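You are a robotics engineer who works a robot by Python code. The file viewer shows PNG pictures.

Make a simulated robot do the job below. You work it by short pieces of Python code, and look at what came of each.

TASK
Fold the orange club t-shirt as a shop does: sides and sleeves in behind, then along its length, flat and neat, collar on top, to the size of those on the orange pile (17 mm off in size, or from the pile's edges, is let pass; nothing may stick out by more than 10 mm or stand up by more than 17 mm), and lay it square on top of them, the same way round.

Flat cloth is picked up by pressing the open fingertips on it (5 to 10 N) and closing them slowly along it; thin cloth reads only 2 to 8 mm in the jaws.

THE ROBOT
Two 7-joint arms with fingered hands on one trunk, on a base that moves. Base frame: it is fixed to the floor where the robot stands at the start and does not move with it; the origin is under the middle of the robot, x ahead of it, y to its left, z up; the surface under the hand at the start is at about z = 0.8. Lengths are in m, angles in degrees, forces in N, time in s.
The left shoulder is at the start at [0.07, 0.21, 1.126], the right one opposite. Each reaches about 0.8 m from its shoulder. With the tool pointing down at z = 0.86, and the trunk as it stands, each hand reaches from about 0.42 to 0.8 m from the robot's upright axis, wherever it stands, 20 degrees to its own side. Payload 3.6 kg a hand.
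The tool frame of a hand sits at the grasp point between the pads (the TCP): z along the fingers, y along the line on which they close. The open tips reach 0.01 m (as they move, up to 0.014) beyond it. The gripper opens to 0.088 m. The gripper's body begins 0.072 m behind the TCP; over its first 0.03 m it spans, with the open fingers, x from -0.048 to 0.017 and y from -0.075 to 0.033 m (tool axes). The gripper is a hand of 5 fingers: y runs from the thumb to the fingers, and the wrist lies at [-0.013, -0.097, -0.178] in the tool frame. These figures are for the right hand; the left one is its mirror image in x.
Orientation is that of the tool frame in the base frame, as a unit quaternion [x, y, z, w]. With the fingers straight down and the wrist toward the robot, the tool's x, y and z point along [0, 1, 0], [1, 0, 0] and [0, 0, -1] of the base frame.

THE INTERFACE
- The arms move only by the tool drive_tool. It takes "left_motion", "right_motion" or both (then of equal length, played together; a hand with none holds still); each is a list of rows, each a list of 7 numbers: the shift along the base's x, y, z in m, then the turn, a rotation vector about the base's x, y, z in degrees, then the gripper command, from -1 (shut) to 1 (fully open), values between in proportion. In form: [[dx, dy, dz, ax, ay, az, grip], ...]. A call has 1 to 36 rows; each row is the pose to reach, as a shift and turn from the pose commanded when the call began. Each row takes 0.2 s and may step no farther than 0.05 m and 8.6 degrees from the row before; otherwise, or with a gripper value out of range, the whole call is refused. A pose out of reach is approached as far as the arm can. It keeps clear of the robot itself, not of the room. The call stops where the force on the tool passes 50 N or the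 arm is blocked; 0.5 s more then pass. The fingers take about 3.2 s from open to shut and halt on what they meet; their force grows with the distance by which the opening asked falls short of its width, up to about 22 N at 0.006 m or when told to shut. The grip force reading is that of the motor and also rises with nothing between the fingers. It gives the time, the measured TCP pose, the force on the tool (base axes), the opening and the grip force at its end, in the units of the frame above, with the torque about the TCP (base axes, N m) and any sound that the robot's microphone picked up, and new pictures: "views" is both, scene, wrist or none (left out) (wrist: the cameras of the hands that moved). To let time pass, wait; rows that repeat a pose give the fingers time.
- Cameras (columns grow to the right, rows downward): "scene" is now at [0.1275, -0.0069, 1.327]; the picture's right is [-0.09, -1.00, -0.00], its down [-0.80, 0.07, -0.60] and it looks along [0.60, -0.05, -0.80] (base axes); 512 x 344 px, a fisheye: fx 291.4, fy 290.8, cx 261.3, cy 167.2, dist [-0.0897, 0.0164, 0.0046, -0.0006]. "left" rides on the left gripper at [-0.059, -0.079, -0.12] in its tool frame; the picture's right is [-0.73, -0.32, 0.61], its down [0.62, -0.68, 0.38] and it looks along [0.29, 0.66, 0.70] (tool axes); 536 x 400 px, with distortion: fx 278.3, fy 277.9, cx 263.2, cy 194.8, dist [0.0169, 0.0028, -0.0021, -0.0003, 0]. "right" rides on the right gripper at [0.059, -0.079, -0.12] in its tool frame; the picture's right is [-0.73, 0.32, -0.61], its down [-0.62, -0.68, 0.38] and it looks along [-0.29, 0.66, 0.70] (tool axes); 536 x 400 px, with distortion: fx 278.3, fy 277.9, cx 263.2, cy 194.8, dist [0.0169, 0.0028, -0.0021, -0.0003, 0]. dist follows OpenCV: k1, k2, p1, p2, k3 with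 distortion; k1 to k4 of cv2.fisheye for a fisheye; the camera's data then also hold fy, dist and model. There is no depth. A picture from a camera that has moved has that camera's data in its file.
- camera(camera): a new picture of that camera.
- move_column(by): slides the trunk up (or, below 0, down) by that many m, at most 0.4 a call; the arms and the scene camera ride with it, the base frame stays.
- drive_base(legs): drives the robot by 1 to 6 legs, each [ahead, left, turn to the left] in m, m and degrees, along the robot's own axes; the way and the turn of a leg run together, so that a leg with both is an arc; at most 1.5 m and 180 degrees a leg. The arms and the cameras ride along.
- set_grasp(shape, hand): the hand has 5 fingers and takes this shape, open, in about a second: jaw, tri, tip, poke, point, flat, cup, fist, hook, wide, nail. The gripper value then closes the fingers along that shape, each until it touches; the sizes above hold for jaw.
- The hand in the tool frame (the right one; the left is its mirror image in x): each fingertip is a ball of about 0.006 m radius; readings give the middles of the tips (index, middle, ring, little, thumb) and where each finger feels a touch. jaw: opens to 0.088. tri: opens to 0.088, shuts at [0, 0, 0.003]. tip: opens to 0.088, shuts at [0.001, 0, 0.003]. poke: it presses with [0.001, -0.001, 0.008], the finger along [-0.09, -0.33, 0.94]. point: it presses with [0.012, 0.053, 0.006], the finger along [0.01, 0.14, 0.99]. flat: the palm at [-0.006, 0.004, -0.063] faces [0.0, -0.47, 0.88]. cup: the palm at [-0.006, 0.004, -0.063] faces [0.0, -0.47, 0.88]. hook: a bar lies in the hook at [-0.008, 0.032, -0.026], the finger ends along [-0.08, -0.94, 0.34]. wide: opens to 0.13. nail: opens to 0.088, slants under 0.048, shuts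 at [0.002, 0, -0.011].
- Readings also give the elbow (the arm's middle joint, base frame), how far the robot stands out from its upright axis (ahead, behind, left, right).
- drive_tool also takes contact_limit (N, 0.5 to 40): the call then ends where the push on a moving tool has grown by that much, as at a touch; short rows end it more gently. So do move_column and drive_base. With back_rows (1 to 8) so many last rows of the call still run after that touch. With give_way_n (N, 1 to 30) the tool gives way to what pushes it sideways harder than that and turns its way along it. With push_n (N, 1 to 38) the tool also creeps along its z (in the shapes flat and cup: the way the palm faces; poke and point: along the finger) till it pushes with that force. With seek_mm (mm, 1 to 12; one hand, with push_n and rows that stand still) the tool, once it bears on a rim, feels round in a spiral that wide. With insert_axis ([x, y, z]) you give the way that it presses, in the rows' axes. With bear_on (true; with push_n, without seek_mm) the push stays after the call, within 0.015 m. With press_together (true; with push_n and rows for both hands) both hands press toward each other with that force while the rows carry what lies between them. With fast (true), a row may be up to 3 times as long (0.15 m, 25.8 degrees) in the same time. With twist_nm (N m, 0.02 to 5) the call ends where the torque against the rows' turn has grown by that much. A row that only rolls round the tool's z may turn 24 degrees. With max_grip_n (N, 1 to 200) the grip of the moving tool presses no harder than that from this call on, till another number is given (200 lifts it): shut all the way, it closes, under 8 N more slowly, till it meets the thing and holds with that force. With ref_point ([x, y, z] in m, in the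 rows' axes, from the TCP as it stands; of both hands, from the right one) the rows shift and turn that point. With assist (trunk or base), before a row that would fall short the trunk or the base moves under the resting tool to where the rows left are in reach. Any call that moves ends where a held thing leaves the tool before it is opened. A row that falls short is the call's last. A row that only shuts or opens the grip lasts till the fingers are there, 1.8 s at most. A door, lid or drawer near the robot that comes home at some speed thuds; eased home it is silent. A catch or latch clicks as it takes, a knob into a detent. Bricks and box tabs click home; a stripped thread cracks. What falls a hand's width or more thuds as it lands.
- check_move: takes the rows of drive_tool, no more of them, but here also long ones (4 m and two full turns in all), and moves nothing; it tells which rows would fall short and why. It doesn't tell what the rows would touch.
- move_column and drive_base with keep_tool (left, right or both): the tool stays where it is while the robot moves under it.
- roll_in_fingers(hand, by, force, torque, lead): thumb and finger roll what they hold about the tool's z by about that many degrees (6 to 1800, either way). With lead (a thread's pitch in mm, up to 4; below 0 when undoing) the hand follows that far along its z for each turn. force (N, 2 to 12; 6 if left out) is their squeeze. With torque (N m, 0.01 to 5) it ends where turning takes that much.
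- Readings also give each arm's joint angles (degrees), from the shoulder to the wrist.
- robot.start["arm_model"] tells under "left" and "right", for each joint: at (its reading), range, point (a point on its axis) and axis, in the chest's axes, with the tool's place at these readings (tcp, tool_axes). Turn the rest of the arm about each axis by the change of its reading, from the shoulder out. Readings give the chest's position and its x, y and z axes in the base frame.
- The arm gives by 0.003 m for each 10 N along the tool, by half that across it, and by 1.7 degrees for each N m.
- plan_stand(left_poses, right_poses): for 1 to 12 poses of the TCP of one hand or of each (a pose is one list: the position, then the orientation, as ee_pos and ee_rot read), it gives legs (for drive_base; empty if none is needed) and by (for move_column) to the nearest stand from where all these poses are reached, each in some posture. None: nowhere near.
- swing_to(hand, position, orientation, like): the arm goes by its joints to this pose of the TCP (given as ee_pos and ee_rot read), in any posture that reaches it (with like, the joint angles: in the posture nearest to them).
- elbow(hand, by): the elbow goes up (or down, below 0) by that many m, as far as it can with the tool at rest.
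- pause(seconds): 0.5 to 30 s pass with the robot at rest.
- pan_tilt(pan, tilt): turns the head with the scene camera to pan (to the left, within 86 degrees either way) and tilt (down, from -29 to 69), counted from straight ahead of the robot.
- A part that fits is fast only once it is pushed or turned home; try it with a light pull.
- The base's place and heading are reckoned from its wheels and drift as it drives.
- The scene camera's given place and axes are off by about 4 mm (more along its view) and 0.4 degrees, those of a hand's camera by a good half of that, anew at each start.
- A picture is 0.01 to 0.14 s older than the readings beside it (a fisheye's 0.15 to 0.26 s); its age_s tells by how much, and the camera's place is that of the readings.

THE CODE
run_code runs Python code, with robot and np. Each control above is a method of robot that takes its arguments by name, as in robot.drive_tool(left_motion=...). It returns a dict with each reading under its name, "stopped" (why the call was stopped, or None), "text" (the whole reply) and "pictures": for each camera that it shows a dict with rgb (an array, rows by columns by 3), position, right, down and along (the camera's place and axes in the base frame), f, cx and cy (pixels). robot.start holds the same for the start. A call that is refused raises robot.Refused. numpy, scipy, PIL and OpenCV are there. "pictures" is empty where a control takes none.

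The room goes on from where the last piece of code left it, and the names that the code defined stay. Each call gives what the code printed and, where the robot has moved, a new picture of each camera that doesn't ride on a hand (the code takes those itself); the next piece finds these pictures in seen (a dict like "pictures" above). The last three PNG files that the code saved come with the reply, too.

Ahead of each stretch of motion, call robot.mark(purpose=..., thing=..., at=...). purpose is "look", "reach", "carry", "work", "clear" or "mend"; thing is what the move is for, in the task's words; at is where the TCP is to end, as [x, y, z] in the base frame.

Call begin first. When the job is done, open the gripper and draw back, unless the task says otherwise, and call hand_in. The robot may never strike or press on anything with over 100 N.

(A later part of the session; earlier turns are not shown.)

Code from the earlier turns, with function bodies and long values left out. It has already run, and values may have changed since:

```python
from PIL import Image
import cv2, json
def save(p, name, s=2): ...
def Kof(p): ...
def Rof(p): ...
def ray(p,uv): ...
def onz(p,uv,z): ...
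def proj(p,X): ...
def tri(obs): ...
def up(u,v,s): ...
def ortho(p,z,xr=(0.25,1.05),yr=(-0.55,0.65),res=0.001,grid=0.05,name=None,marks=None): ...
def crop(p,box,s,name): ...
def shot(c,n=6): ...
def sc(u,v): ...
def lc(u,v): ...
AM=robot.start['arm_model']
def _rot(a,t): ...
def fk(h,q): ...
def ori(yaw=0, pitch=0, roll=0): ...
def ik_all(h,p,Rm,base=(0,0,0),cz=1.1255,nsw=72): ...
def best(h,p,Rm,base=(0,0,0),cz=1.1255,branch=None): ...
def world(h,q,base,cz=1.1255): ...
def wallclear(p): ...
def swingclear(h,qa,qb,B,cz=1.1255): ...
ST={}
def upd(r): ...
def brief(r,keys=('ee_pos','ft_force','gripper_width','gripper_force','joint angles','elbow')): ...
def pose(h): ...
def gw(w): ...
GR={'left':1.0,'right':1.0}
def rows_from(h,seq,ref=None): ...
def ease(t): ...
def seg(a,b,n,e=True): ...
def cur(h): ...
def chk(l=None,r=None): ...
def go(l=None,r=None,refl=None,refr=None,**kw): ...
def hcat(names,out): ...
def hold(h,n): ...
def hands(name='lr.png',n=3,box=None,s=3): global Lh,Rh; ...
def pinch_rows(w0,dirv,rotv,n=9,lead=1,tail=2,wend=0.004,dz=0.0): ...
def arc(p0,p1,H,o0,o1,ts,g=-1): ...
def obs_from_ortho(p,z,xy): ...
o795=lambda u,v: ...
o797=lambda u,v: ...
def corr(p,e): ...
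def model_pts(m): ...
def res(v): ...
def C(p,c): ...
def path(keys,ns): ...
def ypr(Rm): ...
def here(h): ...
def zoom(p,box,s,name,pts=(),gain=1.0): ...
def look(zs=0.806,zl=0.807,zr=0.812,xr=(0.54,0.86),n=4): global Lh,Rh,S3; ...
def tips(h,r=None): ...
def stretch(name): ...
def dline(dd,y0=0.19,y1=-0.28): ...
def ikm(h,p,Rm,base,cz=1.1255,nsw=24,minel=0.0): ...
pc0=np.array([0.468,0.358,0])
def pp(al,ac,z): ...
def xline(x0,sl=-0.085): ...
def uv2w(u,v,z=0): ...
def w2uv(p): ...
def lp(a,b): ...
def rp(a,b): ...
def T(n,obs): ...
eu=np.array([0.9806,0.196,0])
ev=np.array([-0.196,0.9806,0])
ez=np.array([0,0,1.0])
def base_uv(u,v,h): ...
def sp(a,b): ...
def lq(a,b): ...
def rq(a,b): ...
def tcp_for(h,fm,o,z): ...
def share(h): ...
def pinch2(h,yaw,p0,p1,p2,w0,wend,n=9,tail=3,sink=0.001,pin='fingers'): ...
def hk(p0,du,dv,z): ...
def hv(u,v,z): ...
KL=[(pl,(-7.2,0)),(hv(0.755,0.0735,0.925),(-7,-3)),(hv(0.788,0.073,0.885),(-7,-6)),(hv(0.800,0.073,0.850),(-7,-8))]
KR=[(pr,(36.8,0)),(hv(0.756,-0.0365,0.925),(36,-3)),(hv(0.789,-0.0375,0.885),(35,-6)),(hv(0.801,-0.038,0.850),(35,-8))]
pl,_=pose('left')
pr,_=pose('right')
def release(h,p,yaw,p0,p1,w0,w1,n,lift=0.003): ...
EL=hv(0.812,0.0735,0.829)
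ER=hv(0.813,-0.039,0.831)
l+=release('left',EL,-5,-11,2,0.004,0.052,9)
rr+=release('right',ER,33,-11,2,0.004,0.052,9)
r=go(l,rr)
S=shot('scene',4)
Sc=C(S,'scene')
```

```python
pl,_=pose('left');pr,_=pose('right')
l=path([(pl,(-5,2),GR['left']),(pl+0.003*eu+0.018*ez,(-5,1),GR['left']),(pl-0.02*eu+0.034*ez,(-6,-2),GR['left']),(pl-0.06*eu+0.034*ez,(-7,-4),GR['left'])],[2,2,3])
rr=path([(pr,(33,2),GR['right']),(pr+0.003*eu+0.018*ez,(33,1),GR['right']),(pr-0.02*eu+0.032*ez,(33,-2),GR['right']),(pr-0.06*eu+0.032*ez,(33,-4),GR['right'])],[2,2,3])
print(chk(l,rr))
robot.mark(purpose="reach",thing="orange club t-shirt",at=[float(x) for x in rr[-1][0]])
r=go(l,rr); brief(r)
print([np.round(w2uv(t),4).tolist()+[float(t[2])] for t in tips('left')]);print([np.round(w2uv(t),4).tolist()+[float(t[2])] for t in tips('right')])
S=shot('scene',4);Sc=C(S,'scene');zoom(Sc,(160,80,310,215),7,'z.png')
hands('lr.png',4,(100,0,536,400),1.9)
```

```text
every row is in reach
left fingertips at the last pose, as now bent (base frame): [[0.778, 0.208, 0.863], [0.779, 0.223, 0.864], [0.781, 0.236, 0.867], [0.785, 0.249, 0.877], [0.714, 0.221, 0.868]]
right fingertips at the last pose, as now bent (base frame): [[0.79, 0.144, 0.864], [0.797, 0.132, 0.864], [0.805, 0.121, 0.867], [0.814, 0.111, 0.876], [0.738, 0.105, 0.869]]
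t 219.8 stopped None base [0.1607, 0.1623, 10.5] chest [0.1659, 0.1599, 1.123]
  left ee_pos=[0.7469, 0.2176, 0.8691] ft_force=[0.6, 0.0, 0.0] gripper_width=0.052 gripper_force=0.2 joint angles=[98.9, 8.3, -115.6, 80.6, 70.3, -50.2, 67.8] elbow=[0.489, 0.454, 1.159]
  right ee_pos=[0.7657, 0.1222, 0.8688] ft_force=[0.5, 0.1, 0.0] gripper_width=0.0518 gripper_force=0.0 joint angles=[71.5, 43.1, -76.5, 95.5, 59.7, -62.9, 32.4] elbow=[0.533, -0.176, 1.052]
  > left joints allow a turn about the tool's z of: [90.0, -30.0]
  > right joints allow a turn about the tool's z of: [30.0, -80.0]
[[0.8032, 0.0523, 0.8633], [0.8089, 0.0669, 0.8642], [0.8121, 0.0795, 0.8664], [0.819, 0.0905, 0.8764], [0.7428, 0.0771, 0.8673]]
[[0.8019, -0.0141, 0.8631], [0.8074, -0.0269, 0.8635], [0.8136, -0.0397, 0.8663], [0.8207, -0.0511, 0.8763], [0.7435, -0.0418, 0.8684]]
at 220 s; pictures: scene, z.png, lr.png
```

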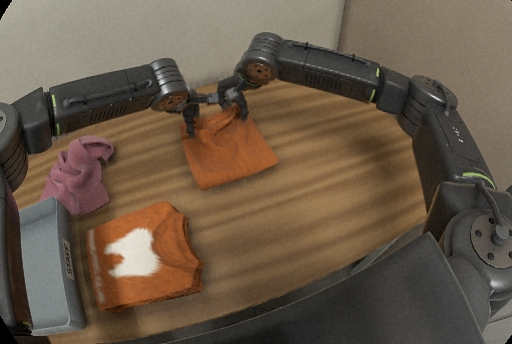

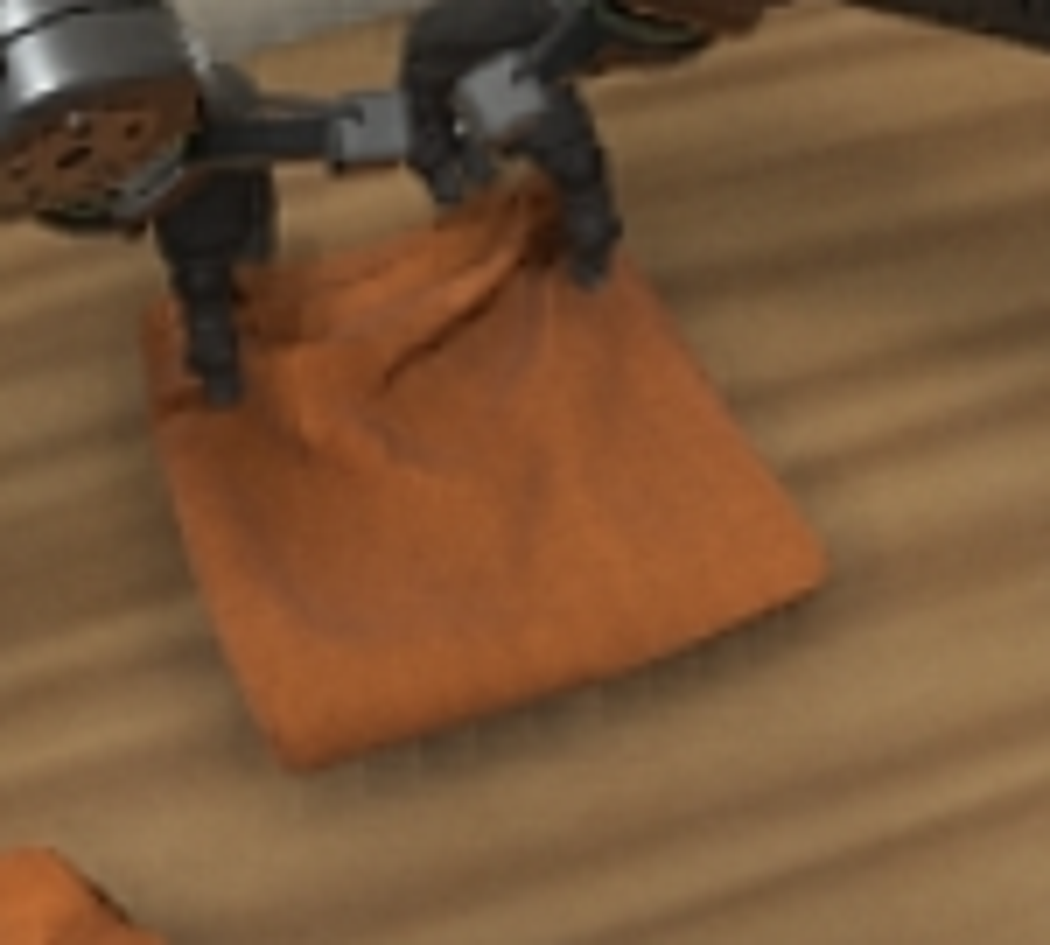

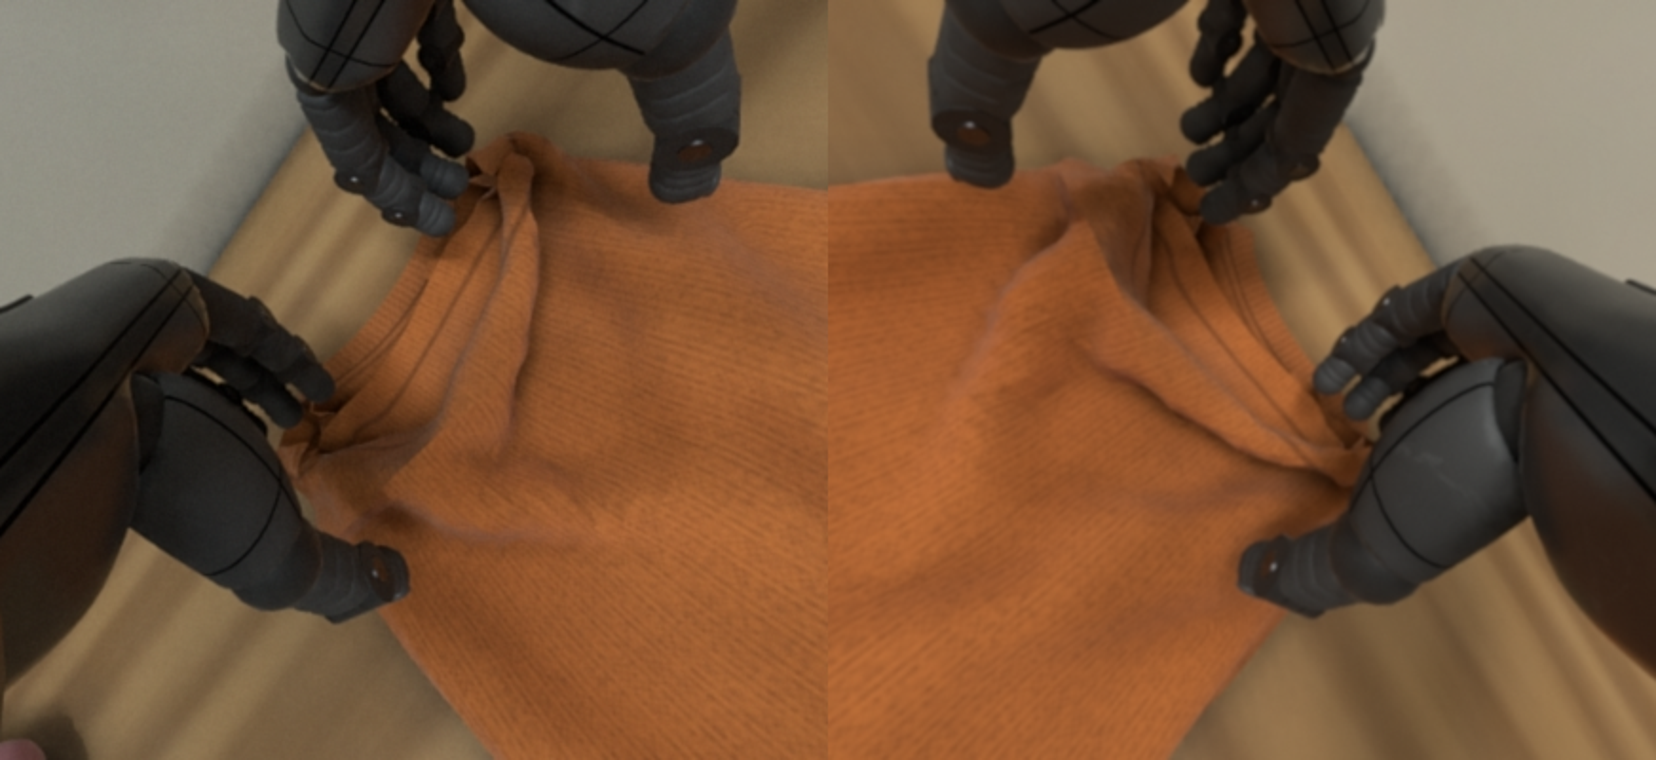

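```python
from scipy.ndimage import gaussian_filter, uniform_filter, median_filter
def orthouv(p,z,ur,vr,res):
    us=np.arange(ur[1],ur[0],-res);vs=np.arange(vr[1],vr[0],-res)
    VV,UU=np.meshgrid(vs,us);P=UU.reshape(-1,1)*eu+VV.reshape(-1,1)*ev
    P[:,2]=z if np.isscalar(z) else z.ravel()
    q=proj(p,P).astype(np.float32)
    return cv2.remap(p['rgb'],q[:,0].reshape(UU.shape),q[:,1].reshape(UU.shape),cv2.INTER_LINEAR),UU,VV
def sweep(A,B,ur,vr,zs,res=0.0007,win=5,hp=4):
    sc=[]
    for z in zs:
        ims=[]
        for p in (A,B):
            im,UU,VV=orthouv(p,z,ur,vr,res);g=im.astype(float)
            ok=(g[...,0]>1.5*g[...,2])&(g[...,0]>1.35*g[...,1])&(g[...,0]>30)
            g=np.log(g[...,0]+g[...,1]+10);g=(gaussian_filter(g,0.7)-gaussian_filter(g,hp))*ok;ims.append((g,ok))
        a,b=ims[0][0],ims[1][0]
        n=gaussian_filter(a*b,win)/np.sqrt(gaussian_filter(a*a,win)*gaussian_filter(b*b,win)+1e-10)
        sc.append(n*(ims[0][1]&ims[1][1]))
    sc=np.array(sc);sc=gaussian_filter(sc,(0.6,1.5,1.5))
    return median_filter(np.array(zs)[sc.argmax(0)],7),sc.max(0),UU,VV
def showH(H,Q,UU,VV,A,name,zr=(0.80,0.85),thr=0.35,res=0.0007):
    col=cv2.applyColorMap(np.uint8(np.clip((H-zr[0])/(zr[1]-zr[0]),0,1)*255),cv2.COLORMAP_JET)[...,::-1].copy();col[Q<thr]=0
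    ur=(UU.min()-res*0.5,UU.max());vr=(VV.min()-res*0.5,VV.max())
    im,_,_=orthouv(A,gaussian_filter(np.where(Q<thr,np.median(H[Q>thr]),H),4),ur,vr,res)
    o=[]
    for x in (col,im):
        x=cv2.resize(x,None,fx=2,fy=2,interpolation=cv2.INTER_CUBIC)
        for u in np.arange(np.ceil(ur[0]/0.025)*0.025,ur[1],0.025):
            y=int((ur[1]-u)/res*2);cv2.line(x,(0,y),(25,y),(255,255,255),1);cv2.putText(x,'%.3f'%u,(28,y+4),0,0.4,(255,255,255),1)
        for v in np.arange(np.ceil(vr[0]/0.025)*0.025,vr[1],0.025):
            c=int((vr[1]-v)/res*2);cv2.line(x,(c,0),(c,20),(255,255,255),1);cv2.putText(x,'%.3f'%v,(c-18,32),0,0.4,(255,255,255),1)
        o.append(x)
    Image.fromarray(np.hstack(o)).save(name)
Lh=shot('left',8);Rh=shot('right',8);Lc=C(Lh,'left');Rc=C(Rh,'right')
Hm,Q,UU,VV=sweep(Lc,Rc,(0.62,0.89),(-0.11,0.14),np.arange(0.80,0.856,0.001))
showH(Hm,Q,UU,VV,Lc,'h.png')
def table(Hm,Q,UU,VV,us,vs,thr=0.35):
    print('      ',' '.join('%5d'%round(v*1000) for v in vs))
    for u in us:
        row=[]
        for v in vs:
            m=(abs(UU-u)<0.004)&(abs(VV-v)<0.004)&(Q>thr)
            row.append('%5d'%round(np.median(Hm[m])*1000) if m.sum()>10 else '    .')
        print('%.3f '%u,' '.join(row))
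table(Hm,Q,UU,VV,np.arange(0.86,0.65,-0.01),np.arange(0.10,-0.085,-0.015))
```

```text
100    85    70    55    40    25    10    -5   -20   -35   -50   -65   -80
0.860      .     .   802     .   800   800     .     .     .     .     .     .     .
0.850      .     .   809     .   802   800   800   805   801   800     .     .     .
0.840      .   805     .     .   816   815   802   814   810   803   800   800     .
0.830    800   814   807   815   800   800   813   806   818   816     .     .     .
0.820      .   824   832   826   800   800   806   809   825   835   836     .     .
0.810      .   850   837   837   804   808   813   817   832   842   844     .     .
0.800    819   853   846   845   822   818   822   827   845   844   843     .     .
0.790    824     .   851   846   828   826   829   836   847   849   846     .     .
0.780      .   846   855   847   840   837   840   846   843   848   816     .     .
0.770      .   854   855   852   848   846   840   842   842   842   804     .     .
0.760    813     .   850   855   854   840   838   842   842   840   809   806     .
0.750    817     .   847   854   849   839   838   838   839   840   830   819     .
0.740    838   843   848   852   849   837   836   838   846   844   832   826     .
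0.730    839   838   851   844   844   839   834   838   847   842   844   827     .
0.720    827   846     .   836   841   855   834   844   847     .   838     .     .
0.710      .     .     .     .   832   800   836     .     .     .     .     .     .
0.700      .     .     .     .     .     .     .     .   813     .     .     .     .
0.690      .     .     .     .     .   855     .     .     .     .     .     .     .
0.680      .     .     .     .     .   805     .     .     .     .     .     .     .
0.670      .     .     .     .     .     .     .     .     .     .     .     .     .
0.660      .     .     .     .     .     .     .     .     .     .     .     .     .
at 220 s; pictures: h.png
```

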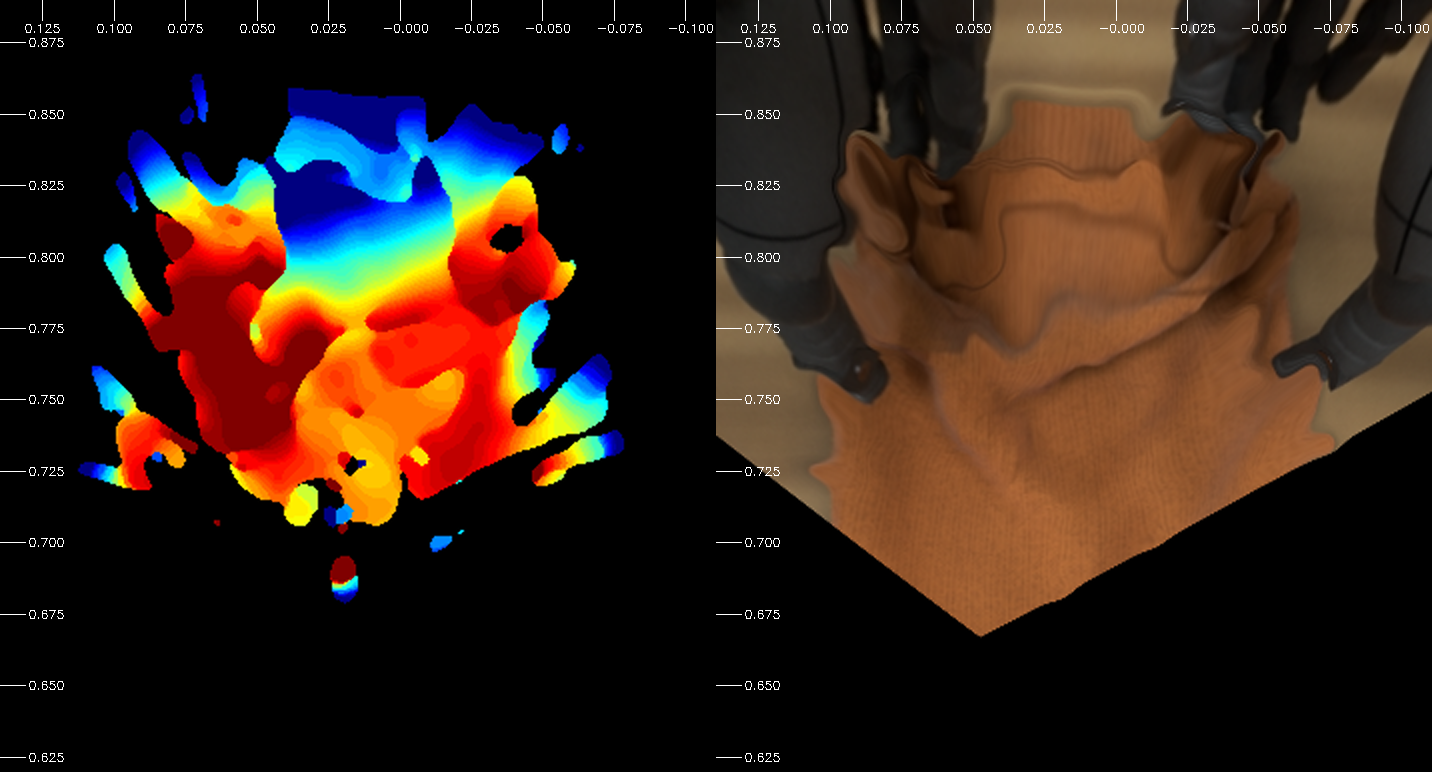

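```python
pl,_=pose('left');pr,_=pose('right')
W0=0.052
def fat(h,u,v,zb,o):
    Rm=ori(*o);off=Rm@np.array([0.002 if h=='left' else -0.002,W0/2+0.0065,0.003])
    return uv2w(u,v,zb+0.006)-off
oL=(-10,-9);oR=(36,-9)
g=GR['left']
l=path([(pl,(-7,-4),g),(fat('left',0.772,0.060,0.855,oL),oL,g),(fat('left',0.760,0.060,0.842,oL),oL,g),(fat('left',0.768,0.061,0.830,oL),oL,g),(fat('left',0.805,0.068,0.825,oL),oL,g)],[3,2,2,5])
rr=path([(pr,(33,-4),g),(fat('right',0.772,-0.014,0.855,oR),oR,g),(fat('right',0.760,-0.012,0.842,oR),oR,g),(fat('right',0.768,-0.013,0.830,oR),oR,g),(fat('right',0.805,-0.021,0.825,oR),oR,g)],[3,2,2,5])
print(chk(l,rr))
robot.mark(purpose="work",thing="orange club t-shirt",at=[float(x) for x in rr[-1][0]])
r=go(l,rr); brief(r)
S=shot('scene',4);Sc=C(S,'scene');zoom(Sc,(160,80,310,215),7,'z.png')
hands('lr.png',4,(100,0,536,400),1.9)
```

```text
every row is in reach
left fingertips at the last pose, as now bent (base frame): [[0.774, 0.217, 0.83], [0.777, 0.232, 0.831], [0.78, 0.245, 0.834], [0.785, 0.257, 0.844], [0.712, 0.233, 0.841]]
right fingertips at the last pose, as now bent (base frame): [[0.789, 0.143, 0.831], [0.797, 0.132, 0.831], [0.806, 0.121, 0.834], [0.816, 0.112, 0.844], [0.74, 0.101, 0.842]]
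t 222.7 stopped None base [0.1607, 0.1623, 10.5] chest [0.166, 0.16, 1.1232]
  left ee_pos=[0.7441, 0.2281, 0.8387] ft_force=[0.2, -0.6, -0.2] gripper_width=0.052 gripper_force=0.1 joint angles=[94.9, 8.1, -115.4, 75.4, 76.4, -49.2, 56.9] elbow=[0.491, 0.453, 1.137]
  right ee_pos=[0.7663, 0.1202, 0.8395] ft_force=[0.7, 0.5, 0.0] gripper_width=0.0518 gripper_force=0.1 joint angles=[70.0, 40.0, -77.2, 89.3, 63.2, -63.6, 24.6] elbow=[0.538, -0.162, 1.043]
  > left joints allow a turn about the tool's z of: [70.0, -40.0]
  > right joints allow a turn about the tool's z of: [40.0, -70.0]
at 223 s; pictures: scene, z.png, lr.png
```

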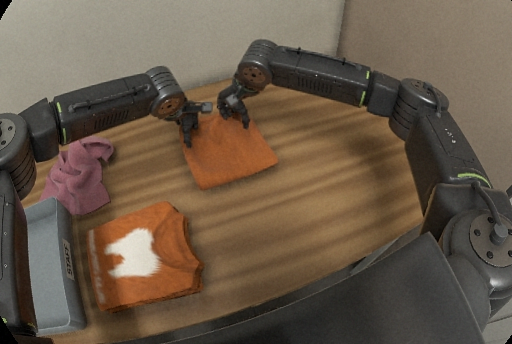

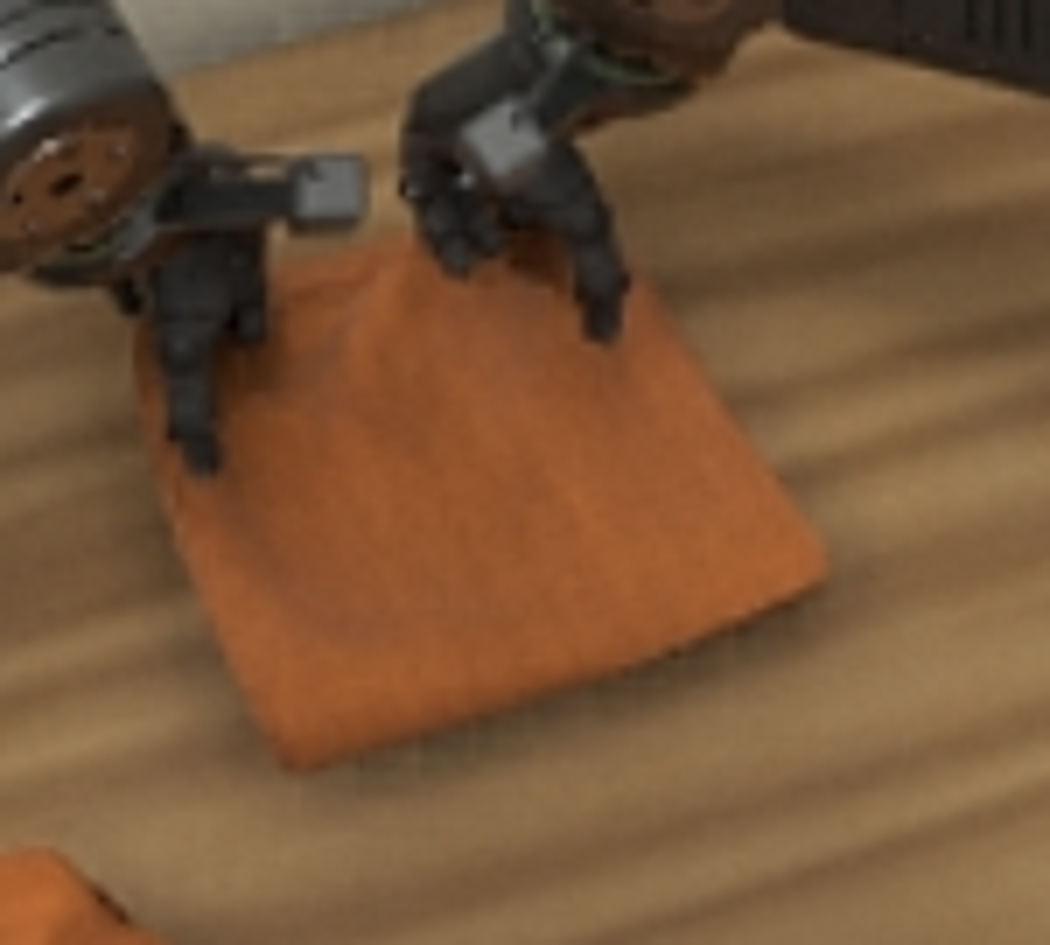

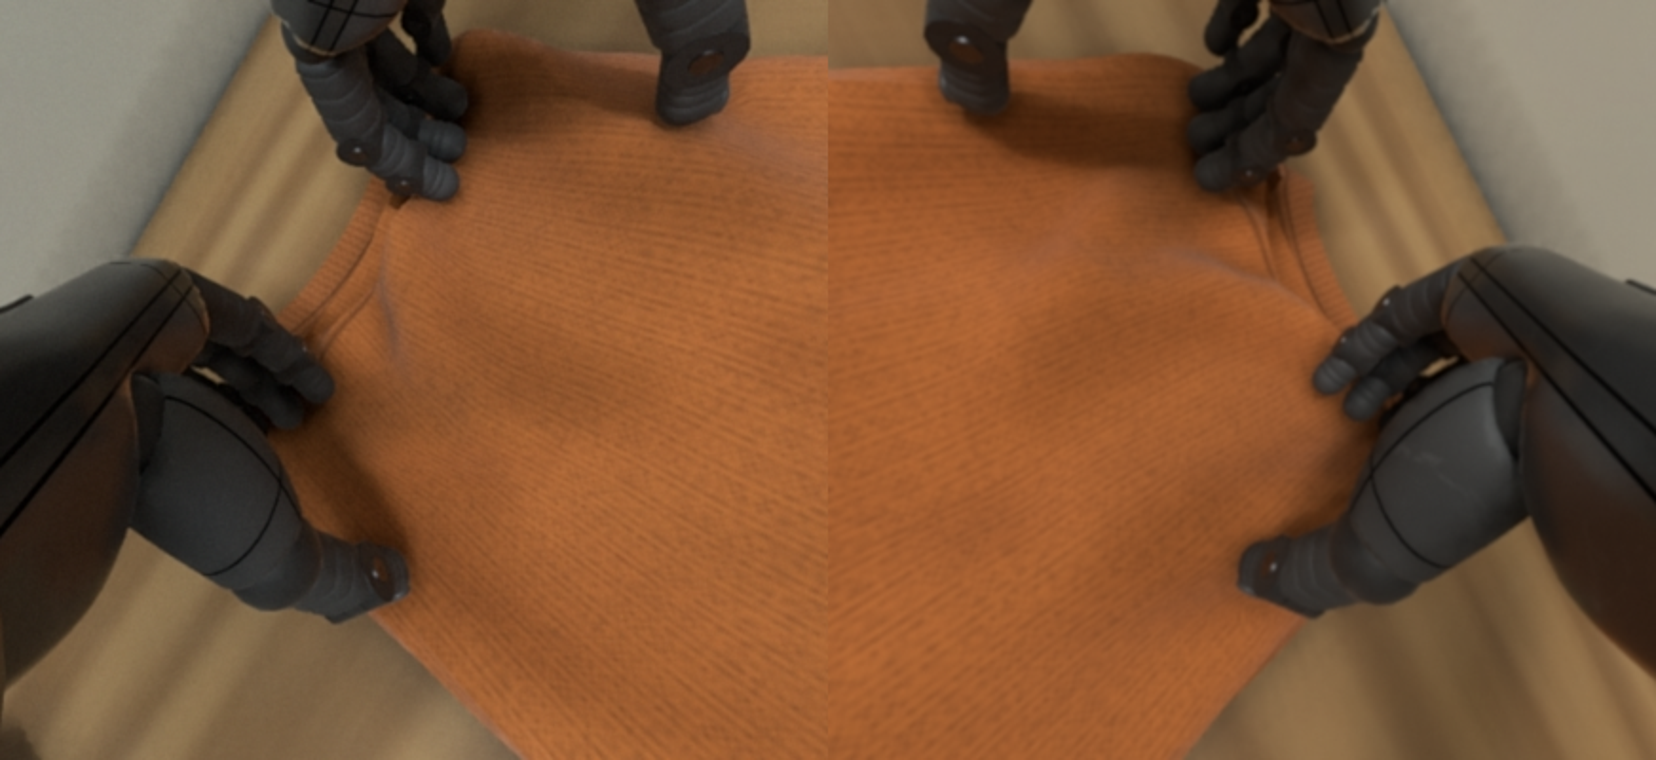

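```python
print(AM['left']['range'],AM['right']['range'])
print(w2uv(pc0),[np.round(w2uv(q),3) for q in [(0.361,0.445),(0.532,0.478),(0.577,0.29),(0.398,0.255),(0.44,0.237),(0.54,0.257)]])
import itertools,time
t0=time.time()
keysF=[(0.36,1.07,0),(0.275,0.985,5),(0.187,0.875,12)]
res_=[]
for bu,bv,hd,cz in itertools.product((0.10,0.14,0.18),(-0.18,-0.12,-0.06,0.0),(35,45,55,65,75),(1.125,1.22,1.32,1.39)):
    b=base_uv(bu,bv,hd)
    mr=min(ikm('right',uv2w(0.590,v,z),ori(110,pt),b,cz)[0] for v,z,pt in keysF)
    if mr<5: continue
    ml=[min(ikm('left',uv2w(0.468,v,z),ori(y,pt),b,cz)[0] for v,z,pt in keysF) for y in (65,80)]
    res_.append((min(mr,ml[0]),mr,ml[0],ml[1],bu,bv,hd,cz))
print(time.time()-t0,len(res_))
res_.sort(reverse=True)
for x in res_[:15]: print(np.round(x,2))
print('for left 80')
for x in sorted(res_,key=lambda x:-min(x[1],x[3]))[:12]: print(np.round(x,2))
```

```text
[[-66.0, 170.0], [-23.0, 147.0], [-147.0, 147.0], [2.0, 144.0], [-164.0, 164.0], [-81.0, 81.0], [-172.0, 172.0]] [[-66.0, 170.0], [-23.0, 147.0], [-147.0, 147.0], [2.0, 144.0], [-164.0, 164.0], [-81.0, 81.0], [-172.0, 172.0]]
[0.5290888 0.2593268] [array([0.441, 0.366]), array([0.615, 0.364]), array([0.623, 0.171]), array([0.44 , 0.172]), array([0.478, 0.146]), array([0.58 , 0.146])]
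0.6796269416809082 168
[22.86 40.71 22.86 16.08  0.18 -0.18 75.    1.39]
[19.84 19.84 19.84 14.65  0.18 -0.18 65.    1.39]
[18.76 40.62 18.76  9.41  0.18 -0.18 75.    1.32]
[18.4  40.52 18.4  11.43  0.18 -0.12 75.    1.39]
[17.66 32.18 17.66 10.13  0.14 -0.18 75.    1.39]
[17.64 39.57 17.64 10.99  0.14 -0.12 65.    1.39]
[17.08 28.61 17.08  9.58  0.18 -0.18 65.    1.32]
[16.99 38.5  16.99  7.91  0.14 -0.18 75.    1.32]
[16.53 16.53 16.96 11.19  0.14 -0.18 65.    1.32]
[16.36 28.85 16.36  8.21  0.1  -0.12 65.    1.39]
[15.58 42.5  15.58  8.    0.14 -0.12 75.    1.39]
[15.35 44.74 15.35  9.7   0.18 -0.12 65.    1.39]
[15.17 17.53 15.17  6.46  0.14 -0.12 55.    1.39]
[14.95 36.32 14.95  7.6   0.18 -0.12 75.    1.32]
[14.47 28.55 14.47  6.91  0.1  -0.18 75.    1.32]
for left 80
[22.86 40.71 22.86 16.08  0.18 -0.18 75.    1.39]
[19.84 19.84 19.84 14.65  0.18 -0.18 65.    1.39]
[18.4  40.52 18.4  11.43  0.18 -0.12 75.    1.39]
[11.11 23.21 11.11 11.38  0.18 -0.18 65.    1.12]
[16.53 16.53 16.96 11.19  0.14 -0.18 65.    1.32]
[17.64 39.57 17.64 10.99  0.14 -0.12 65.    1.39]
[17.66 32.18 17.66 10.13  0.14 -0.18 75.    1.39]
[15.35 44.74 15.35  9.7   0.18 -0.12 65.    1.39]
[17.08 28.61 17.08  9.58  0.18 -0.18 65.    1.32]
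[18.76 40.62 18.76  9.41  0.18 -0.18 75.    1.32]
[13.16 26.82 13.16  8.4   0.14 -0.12 55.    1.32]
[16.36 28.85 16.36  8.21  0.1  -0.12 65.    1.39]
at 223 s; pictures: none, as the robot has not moved
```

```python
pl,_=pose('left');pr,_=pose('right')
WF=0.062
def tat(h,u,v,zb,o,w):
    off=ori(*o)@np.array([0,-w/2-0.0065,0.0022]);return uv2w(u,v,zb+0.006)-off
oL2=(-4,-9);oR2=(31,-8)
l=path([(pl,oL,g),(fat('left',0.822,0.069,0.825,oL),(-9,-9),g),(tat('left',0.806,0.078,0.840,oL2,WF),oL2,gw(WF))],[3,5])
rr=path([(pr,oR,g),(fat('right',0.822,-0.024,0.825,oR),(35,-9),g),(tat('right',0.806,-0.055,0.840,oR2,WF),oR2,gw(WF))],[3,5])
print(chk(l,rr))
robot.mark(purpose="reach",thing="orange club t-shirt",at=[float(x) for x in rr[-1][0]])
r=go(l,rr); brief(r)
def ptips():
    for h in ('left','right'): print(h,[np.round(w2uv(t),4).tolist()+[float(t[2])] for t in tips(h)])
ptips()
S=shot('scene',4);Sc=C(S,'scene');zoom(Sc,(160,80,310,215),7,'z.png')
hands('lr.png',5,(100,0,536,400),1.9)
Lc=C(Lh,'left');Rc=C(Rh,'right')
```

```text
every row is in reach
left fingertips at the last pose, as now bent (base frame): [[0.843, 0.224, 0.834], [0.845, 0.239, 0.835], [0.846, 0.252, 0.838], [0.85, 0.265, 0.847], [0.78, 0.234, 0.845]]
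right fingertips at the last pose, as now bent (base frame): [[0.858, 0.144, 0.835], [0.865, 0.132, 0.835], [0.873, 0.12, 0.838], [0.882, 0.111, 0.848], [0.805, 0.107, 0.845]]
t 224.8 stopped None base [0.1607, 0.1623, 10.5] chest [0.1663, 0.16, 1.1237]
  left ee_pos=[0.8129, 0.2315, 0.8426] ft_force=[0.2, 0.4, -0.1] gripper_width=0.0624 gripper_force=0.0 joint angles=[88.6, -2.4, -110.0, 46.6, 84.3, -51.9, 41.4] elbow=[0.499, 0.396, 1.106]
  right ee_pos=[0.8331, 0.1238, 0.842] ft_force=[-0.6, 0.2, 0.0] gripper_width=0.0616 gripper_force=0.1 joint angles=[72.9, 31.2, -76.8, 69.4, 65.7, -60.9, 18.6] elbow=[0.556, -0.117, 1.049]
  > left joints allow a turn about the tool's z of: [40.0, -30.0]
  > right joints allow a turn about the tool's z of: [30.0, -50.0]
left [[0.8756, 0.0527, 0.8327], [0.8796, 0.0672, 0.8337], [0.8836, 0.0799, 0.8362], [0.8865, 0.0922, 0.8461], [0.8074, 0.0773, 0.8455]]
right [[0.8724, -0.0255, 0.8337], [0.8785, -0.037, 0.8332], [0.8833, -0.0516, 0.837], [0.8896, -0.0628, 0.8478], [0.8058, -0.0551, 0.8444]]
at 225 s; pictures: scene, z.png, lr.png
```

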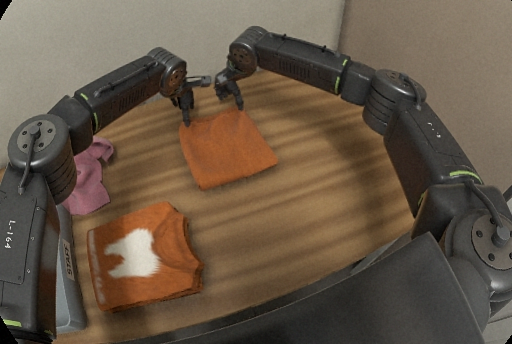

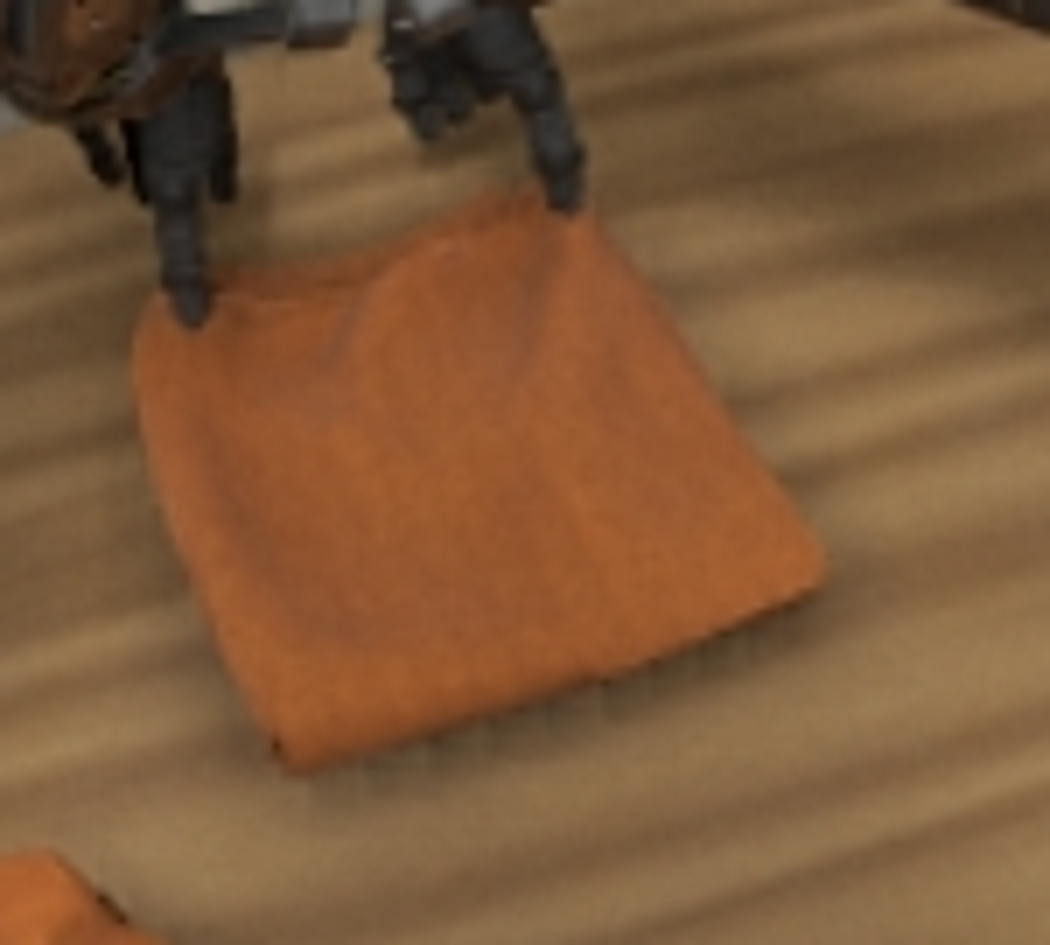

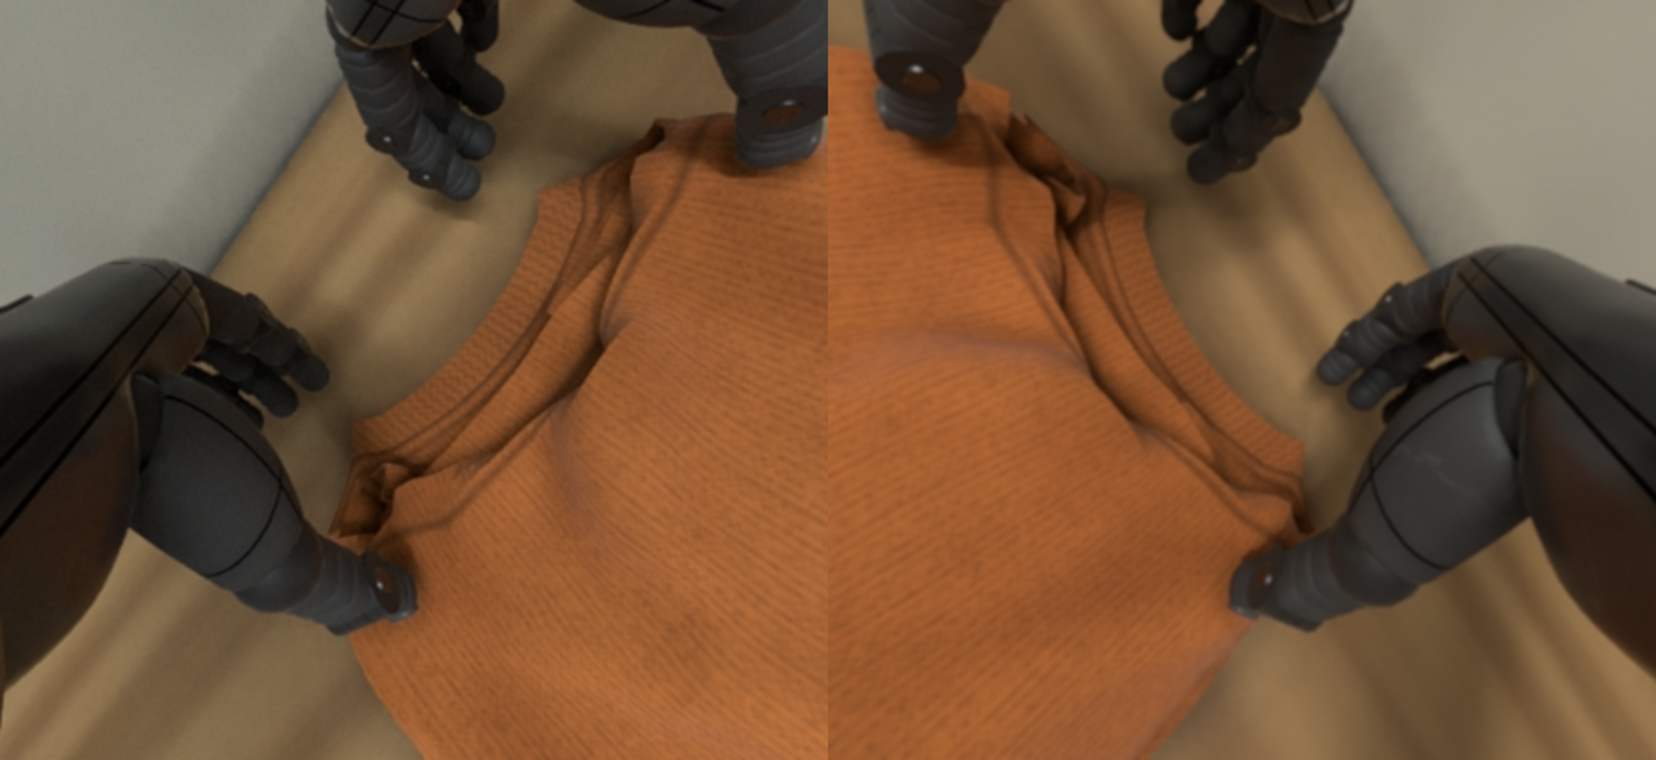

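```python
def l9(a,b): return (100+(a+0.5)/1.9-0.5,(b+0.5)/1.9-0.5)
def r9(a,b): return ((a-828+0.5)/1.9-0.5,(b+0.5)/1.9-0.5)
T('left tip',[(Lc,l9(353,421)),(Rc,r9(1146,198))])
T('right tip',[(Lc,l9(540,192)),(Rc,r9(1301,440))])
T('flap mark',[(Lc,l9(548,316)),(Rc,r9(1185,403))])
T('left pleat',[(Lc,l9(384,464)),(Rc,r9(1084,198))])
T('belly hem L',[(Lc,l9(395,490)),(Rc,r9(1053,190))])
T('belly hem R',[(Lc,l9(633,158)),(Rc,r9(1290,503))])
Hm,Q,UU,VV=sweep(Lc,Rc,(0.70,0.89),(-0.11,0.14),np.arange(0.798,0.856,0.001))
showH(Hm,Q,UU,VV,Lc,'h.png')
table(Hm,Q,UU,VV,np.arange(0.86,0.73,-0.01),np.arange(0.10,-0.085,-0.015))
a=orthouv(Rc,0.805,(0.76,0.90),(0.0,0.14),0.0002)[0];b=orthouv(Lc,0.805,(0.76,0.90),(-0.12,0.02),0.0002)[0]
Image.fromarray(np.hstack([a,b])).save('o.png')
```

```text
left tip [0.8331 0.2267 0.8177] uv [0.8614 0.059 ] [0.0008, 0.0008]
right tip [0.8525 0.131  0.8124] uv [ 0.8616 -0.0386] [0.0003, 0.0003]
flap mark [0.8172 0.1584 0.8145] uv [ 0.8324 -0.0048] [0.0003, 0.0003]
left pleat [0.8095 0.2234 0.8278] uv [0.8376 0.0604] [0.0009, 0.0009]
belly hem L [0.7999 0.2238 0.8327] uv [0.8282 0.0627] [0.0003, 0.0003]
belly hem R [0.8275 0.1172 0.8321] uv [ 0.8344 -0.0473] [0.0006, 0.0006]
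         100    85    70    55    40    25    10    -5   -20   -35   -50   -65   -80
0.860      .     .   809   816     .     .   798   798   798   809   803     .     .
0.850      .     .     .   824     .   798   798   798   798   807   808   803     .
0.840      .     .   825   829   838   798   798   808   803   809   827   816     .
0.830      .     .   828   825   816   799   802   812   817   822   832     .     .
0.820      .     .   831   798   826   818   817   823   822   823   835     .     .
0.810    798     .   837   847   807     .   824   825   825   830   837     .     .
0.800      .   820   839   828   826   831   830   832   829   830   838   806     .
0.790      .   835     .     .   831   834   843     .   828     .     .     .     .
0.780      .     .     .     .     .   807     .     .     .     .     .     .     .
0.770      .     .     .     .     .   852     .     .   798     .     .     .     .
0.760      .     .     .     .     .     .   832     .     .     .     .     .     .
0.750      .     .     .     .     .     .   799     .     .     .     .     .     .
0.740      .     .     .     .     .     .     .     .     .     .     .     .     .
at 225 s; pictures: h.png, o.png
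```

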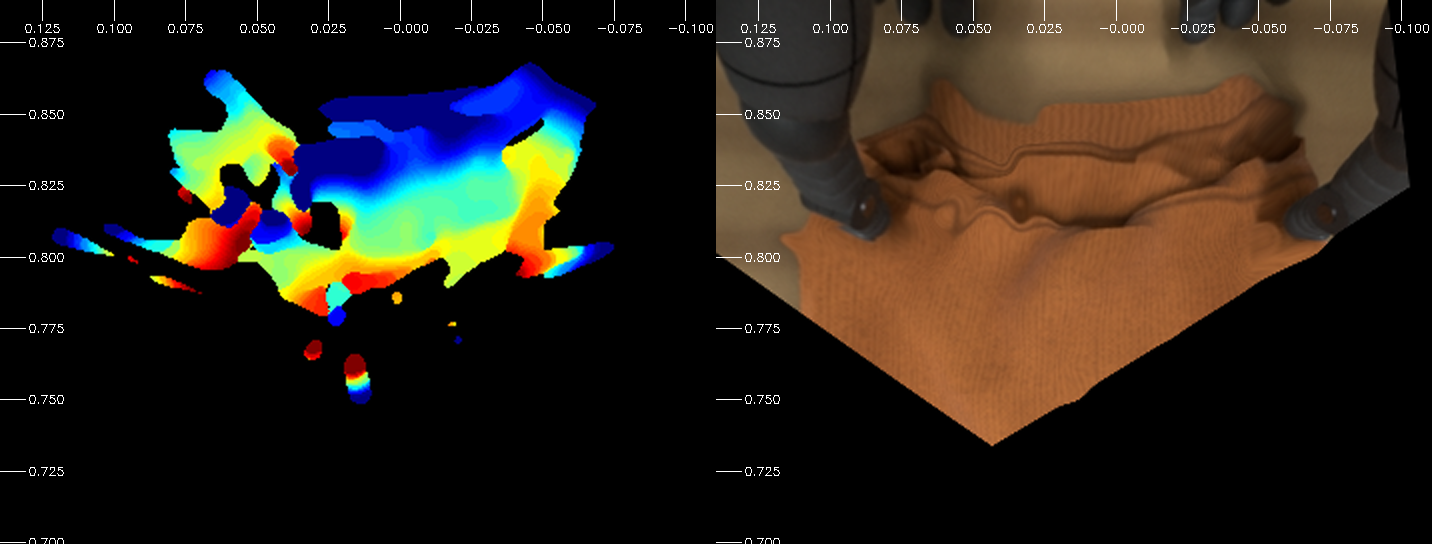

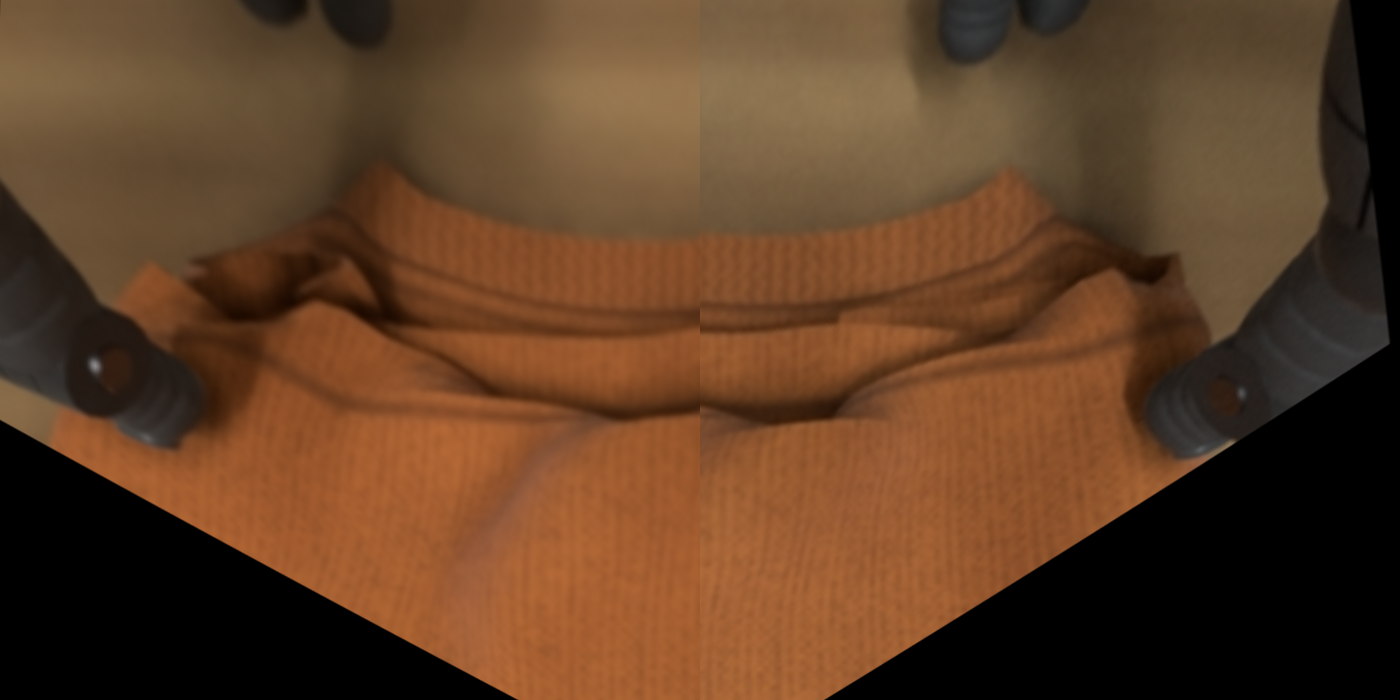

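```python
def camp(h,p,Rm): return np.array(p)+Rm@np.array([-0.059 if h=='left' else 0.059,-0.079,-0.12])
print('now',np.linalg.norm(camp('left',*pose('left'))-camp('right',*pose('right'))))
print('release',np.linalg.norm(camp('left',[0.8057,0.2291,0.8348],ori(-5,2))-camp('right',[0.8242,0.1341,0.8369],ori(33,2))))
print(ori(0,0,6)@np.array([0,0,-0.12]))
b=(0.1663,0.16,10.5)
for (yl,rl,yr,rr_) in ((-4,0,25,0),(-2,-5,23,5),(0,-7,21,7),(-4,-6,25,6)):
    for w,pt in ((0.062,-7.5),(0.012,-18)):
        PL=tat('left',0.802,0.077,0.811,(yl,pt,rl),w);PR=tat('right',0.802,-0.050,0.811,(yr,pt,rr_),w)
        RL=ori(yl,pt,rl);RR=ori(yr,pt,rr_)
        fl=[w2uv(PL+RL@np.array([x,w/2+0.0065,0.003]))[1] for x in (-0.005,0.009,0.023)];fr=[w2uv(PR+RR@np.array([-x,w/2+0.0065,0.003]))[1] for x in (-0.005,0.009,0.023)]
        ml=ikm('left',PL,RL,b,1.124);mr=ikm('right',PR,RR,b,1.124)
        print(yl,rl,yr,rr_,w,'cam %.3f'%np.linalg.norm(camp('left',PL,RL)-camp('right',PR,RR)),np.round(fl,3),np.round(fr,3),'m %.0f %.0f'%(ml[0],mr[0]),None if ml[1] is None else np.round(ml[1][3]))
```

```text
now 0.03434719517728009
release 0.03959505895961628
[ 0.         -0.01254342  0.11934263]
-4 0 25 0 0.062 cam 0.025 [0.053 0.066 0.08 ] [-0.028 -0.041 -0.055] m 23 35 47.0
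-4 0 25 0 0.012 cam 0.026 [0.066 0.079 0.093] [-0.04  -0.053 -0.067] m 19 25 42.0
-2 -5 23 5 0.062 cam 0.045 [0.054 0.068 0.081] [-0.029 -0.043 -0.056] m 25 38 49.0
-2 -5 23 5 0.012 cam 0.047 [0.066 0.08  0.093] [-0.04  -0.053 -0.067] m 22 28 44.0
0 -7 21 7 0.062 cam 0.051 [0.056 0.07  0.084] [-0.031 -0.045 -0.059] m 26 39 50.0
0 -7 21 7 0.012 cam 0.054 [0.067 0.08  0.094] [-0.04  -0.054 -0.068] m 23 29 45.0
-4 -6 25 6 0.062 cam 0.052 [0.052 0.065 0.078] [-0.027 -0.04  -0.054] m 25 39 49.0
-4 -6 25 6 0.012 cam 0.054 [0.065 0.079 0.092] [-0.039 -0.052 -0.066] m 22 29 44.0
at 225 s; pictures: none, as the robot has not moved
```

```python
pl,_=pose('left');pr,_=pose('right')
oL3=(-2,-6.5,-5);oR3=(23,-5.5,5)
PL=tat('left',0.802,0.077,0.8135,oL3,WF);PR=tat('right',0.802,-0.050,0.8125,oR3,WF)
l=path([(pl,(-4,-9,0),gw(WF)),(PL+0.016*ez,oL3,gw(WF)),(PL,oL3,gw(WF))],[2,3])
rr=path([(pr,(31,-8,0),gw(WF)),(PR+0.016*ez,oR3,gw(WF)),(PR,oR3,gw(WF))],[2,3])
print(chk(l,rr))
robot.mark(purpose="reach",thing="orange club t-shirt",at=[float(x) for x in PR])
r=go(l,rr); brief(r,('ee_pos','ft_force','wrist_torque','gripper_width','joint angles'));ptips()
tq0={h:np.array(ST[h+'_wrist_torque']) for h in ('left','right')};f0={h:np.array(ST[h+'_ft_force']) for h in ('left','right')}
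pl,_=pose('left');pr,_=pose('right')
l=[(pl-0.004*ez,ori(*oL3),GR['left'])]*4;rr=[(pr-0.004*ez,ori(*oR3),GR['right'])]*4
r=go(l,rr,push_n=9); brief(r,('ee_pos','ft_force','wrist_torque','gripper_width'));ptips()
print('cop (+ = fingers)',share('left'),share('right'))
hands('lr.png',3,(100,0,536,400),1.9)
```

```text
every row is in reach
left fingertips at the last pose, as now bent (base frame): [[0.845, 0.224, 0.81], [0.845, 0.239, 0.81], [0.846, 0.253, 0.811], [0.846, 0.265, 0.82], [0.772, 0.233, 0.819]]
right fingertips at the last pose, as now bent (base frame): [[0.862, 0.142, 0.812], [0.868, 0.129, 0.81], [0.874, 0.116, 0.812], [0.881, 0.104, 0.822], [0.796, 0.108, 0.818]]
t 226.4 stopped None base [0.1607, 0.1623, 10.5] chest [0.1661, 0.1599, 1.1237]
  left ee_pos=[0.8086, 0.2311, 0.817] ft_force=[0.6, 0.0, 0.5] wrist_torque=[-0.01, 0.08, -0.02] gripper_width=0.0624 joint angles=[86.3, 1.3, -110.8, 52.2, 79.3, -45.4, 49.9]
  right ee_pos=[0.8307, 0.1224, 0.8179] ft_force=[-0.7, 0.0, 1.3] wrist_torque=[-0.04, -0.04, -0.03] gripper_width=0.0616 joint angles=[68.3, 33.4, -75.3, 71.9, 61.5, -55.9, 29.3]
  > left joints allow a turn about the tool's z of: [40.0, -40.0]
  > right joints allow a turn about the tool's z of: [90.0, -60.0]
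left [[0.8721, 0.0536, 0.8093], [0.8755, 0.0682, 0.809], [0.879, 0.0813, 0.8105], [0.8811, 0.0946, 0.8193], [0.8011, 0.0767, 0.8186]]
right [[0.8721, -0.0304, 0.8118], [0.8765, -0.0425, 0.8103], [0.879, -0.058, 0.8127], [0.8834, -0.0709, 0.8224], [0.8017, -0.0509, 0.8184]]
t 227.5 stopped None base [0.1607, 0.1623, 10.5] chest [0.1636, 0.1599, 1.124]
  left ee_pos=[0.8093, 0.2317, 0.8139] ft_force=[0.3, 1.7, 10.7] wrist_torque=[0.07, -0.16, 0.03] gripper_width=0.062
  right ee_pos=[0.8301, 0.1227, 0.8136] ft_force=[1.4, -0.5, 7.8] wrist_torque=[-0.08, -0.02, 0.01] gripper_width=0.0606
  > left_touch: [-, [0.0131, 0.0359, 0.0087], -, -, -]
  > right_touch: [-, [-0.0129, 0.0378, 0.0089], -, -, -]
  > left joints allow a turn about the tool's z of: [40.0, -40.0]
  > right joints allow a turn about the tool's z of: [80.0, -50.0]
left [[0.8729, 0.0542, 0.8065], [0.8757, 0.0689, 0.8063], [0.8798, 0.0818, 0.8075], [0.8818, 0.0952, 0.8162], [0.8017, 0.0776, 0.8161]]
right [[0.8714, -0.0299, 0.8074], [0.8758, -0.0421, 0.8059], [0.8784, -0.0576, 0.8081], [0.8829, -0.0705, 0.8178], [0.8007, -0.0501, 0.8146]]
cop (+ = fingers) (0.0232, array([-0.3,  1.7, 10.2])) (-0.0053, array([ 2.1, -0.5,  6.5]))
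at 228 s; pictures: scene, lr.png
```

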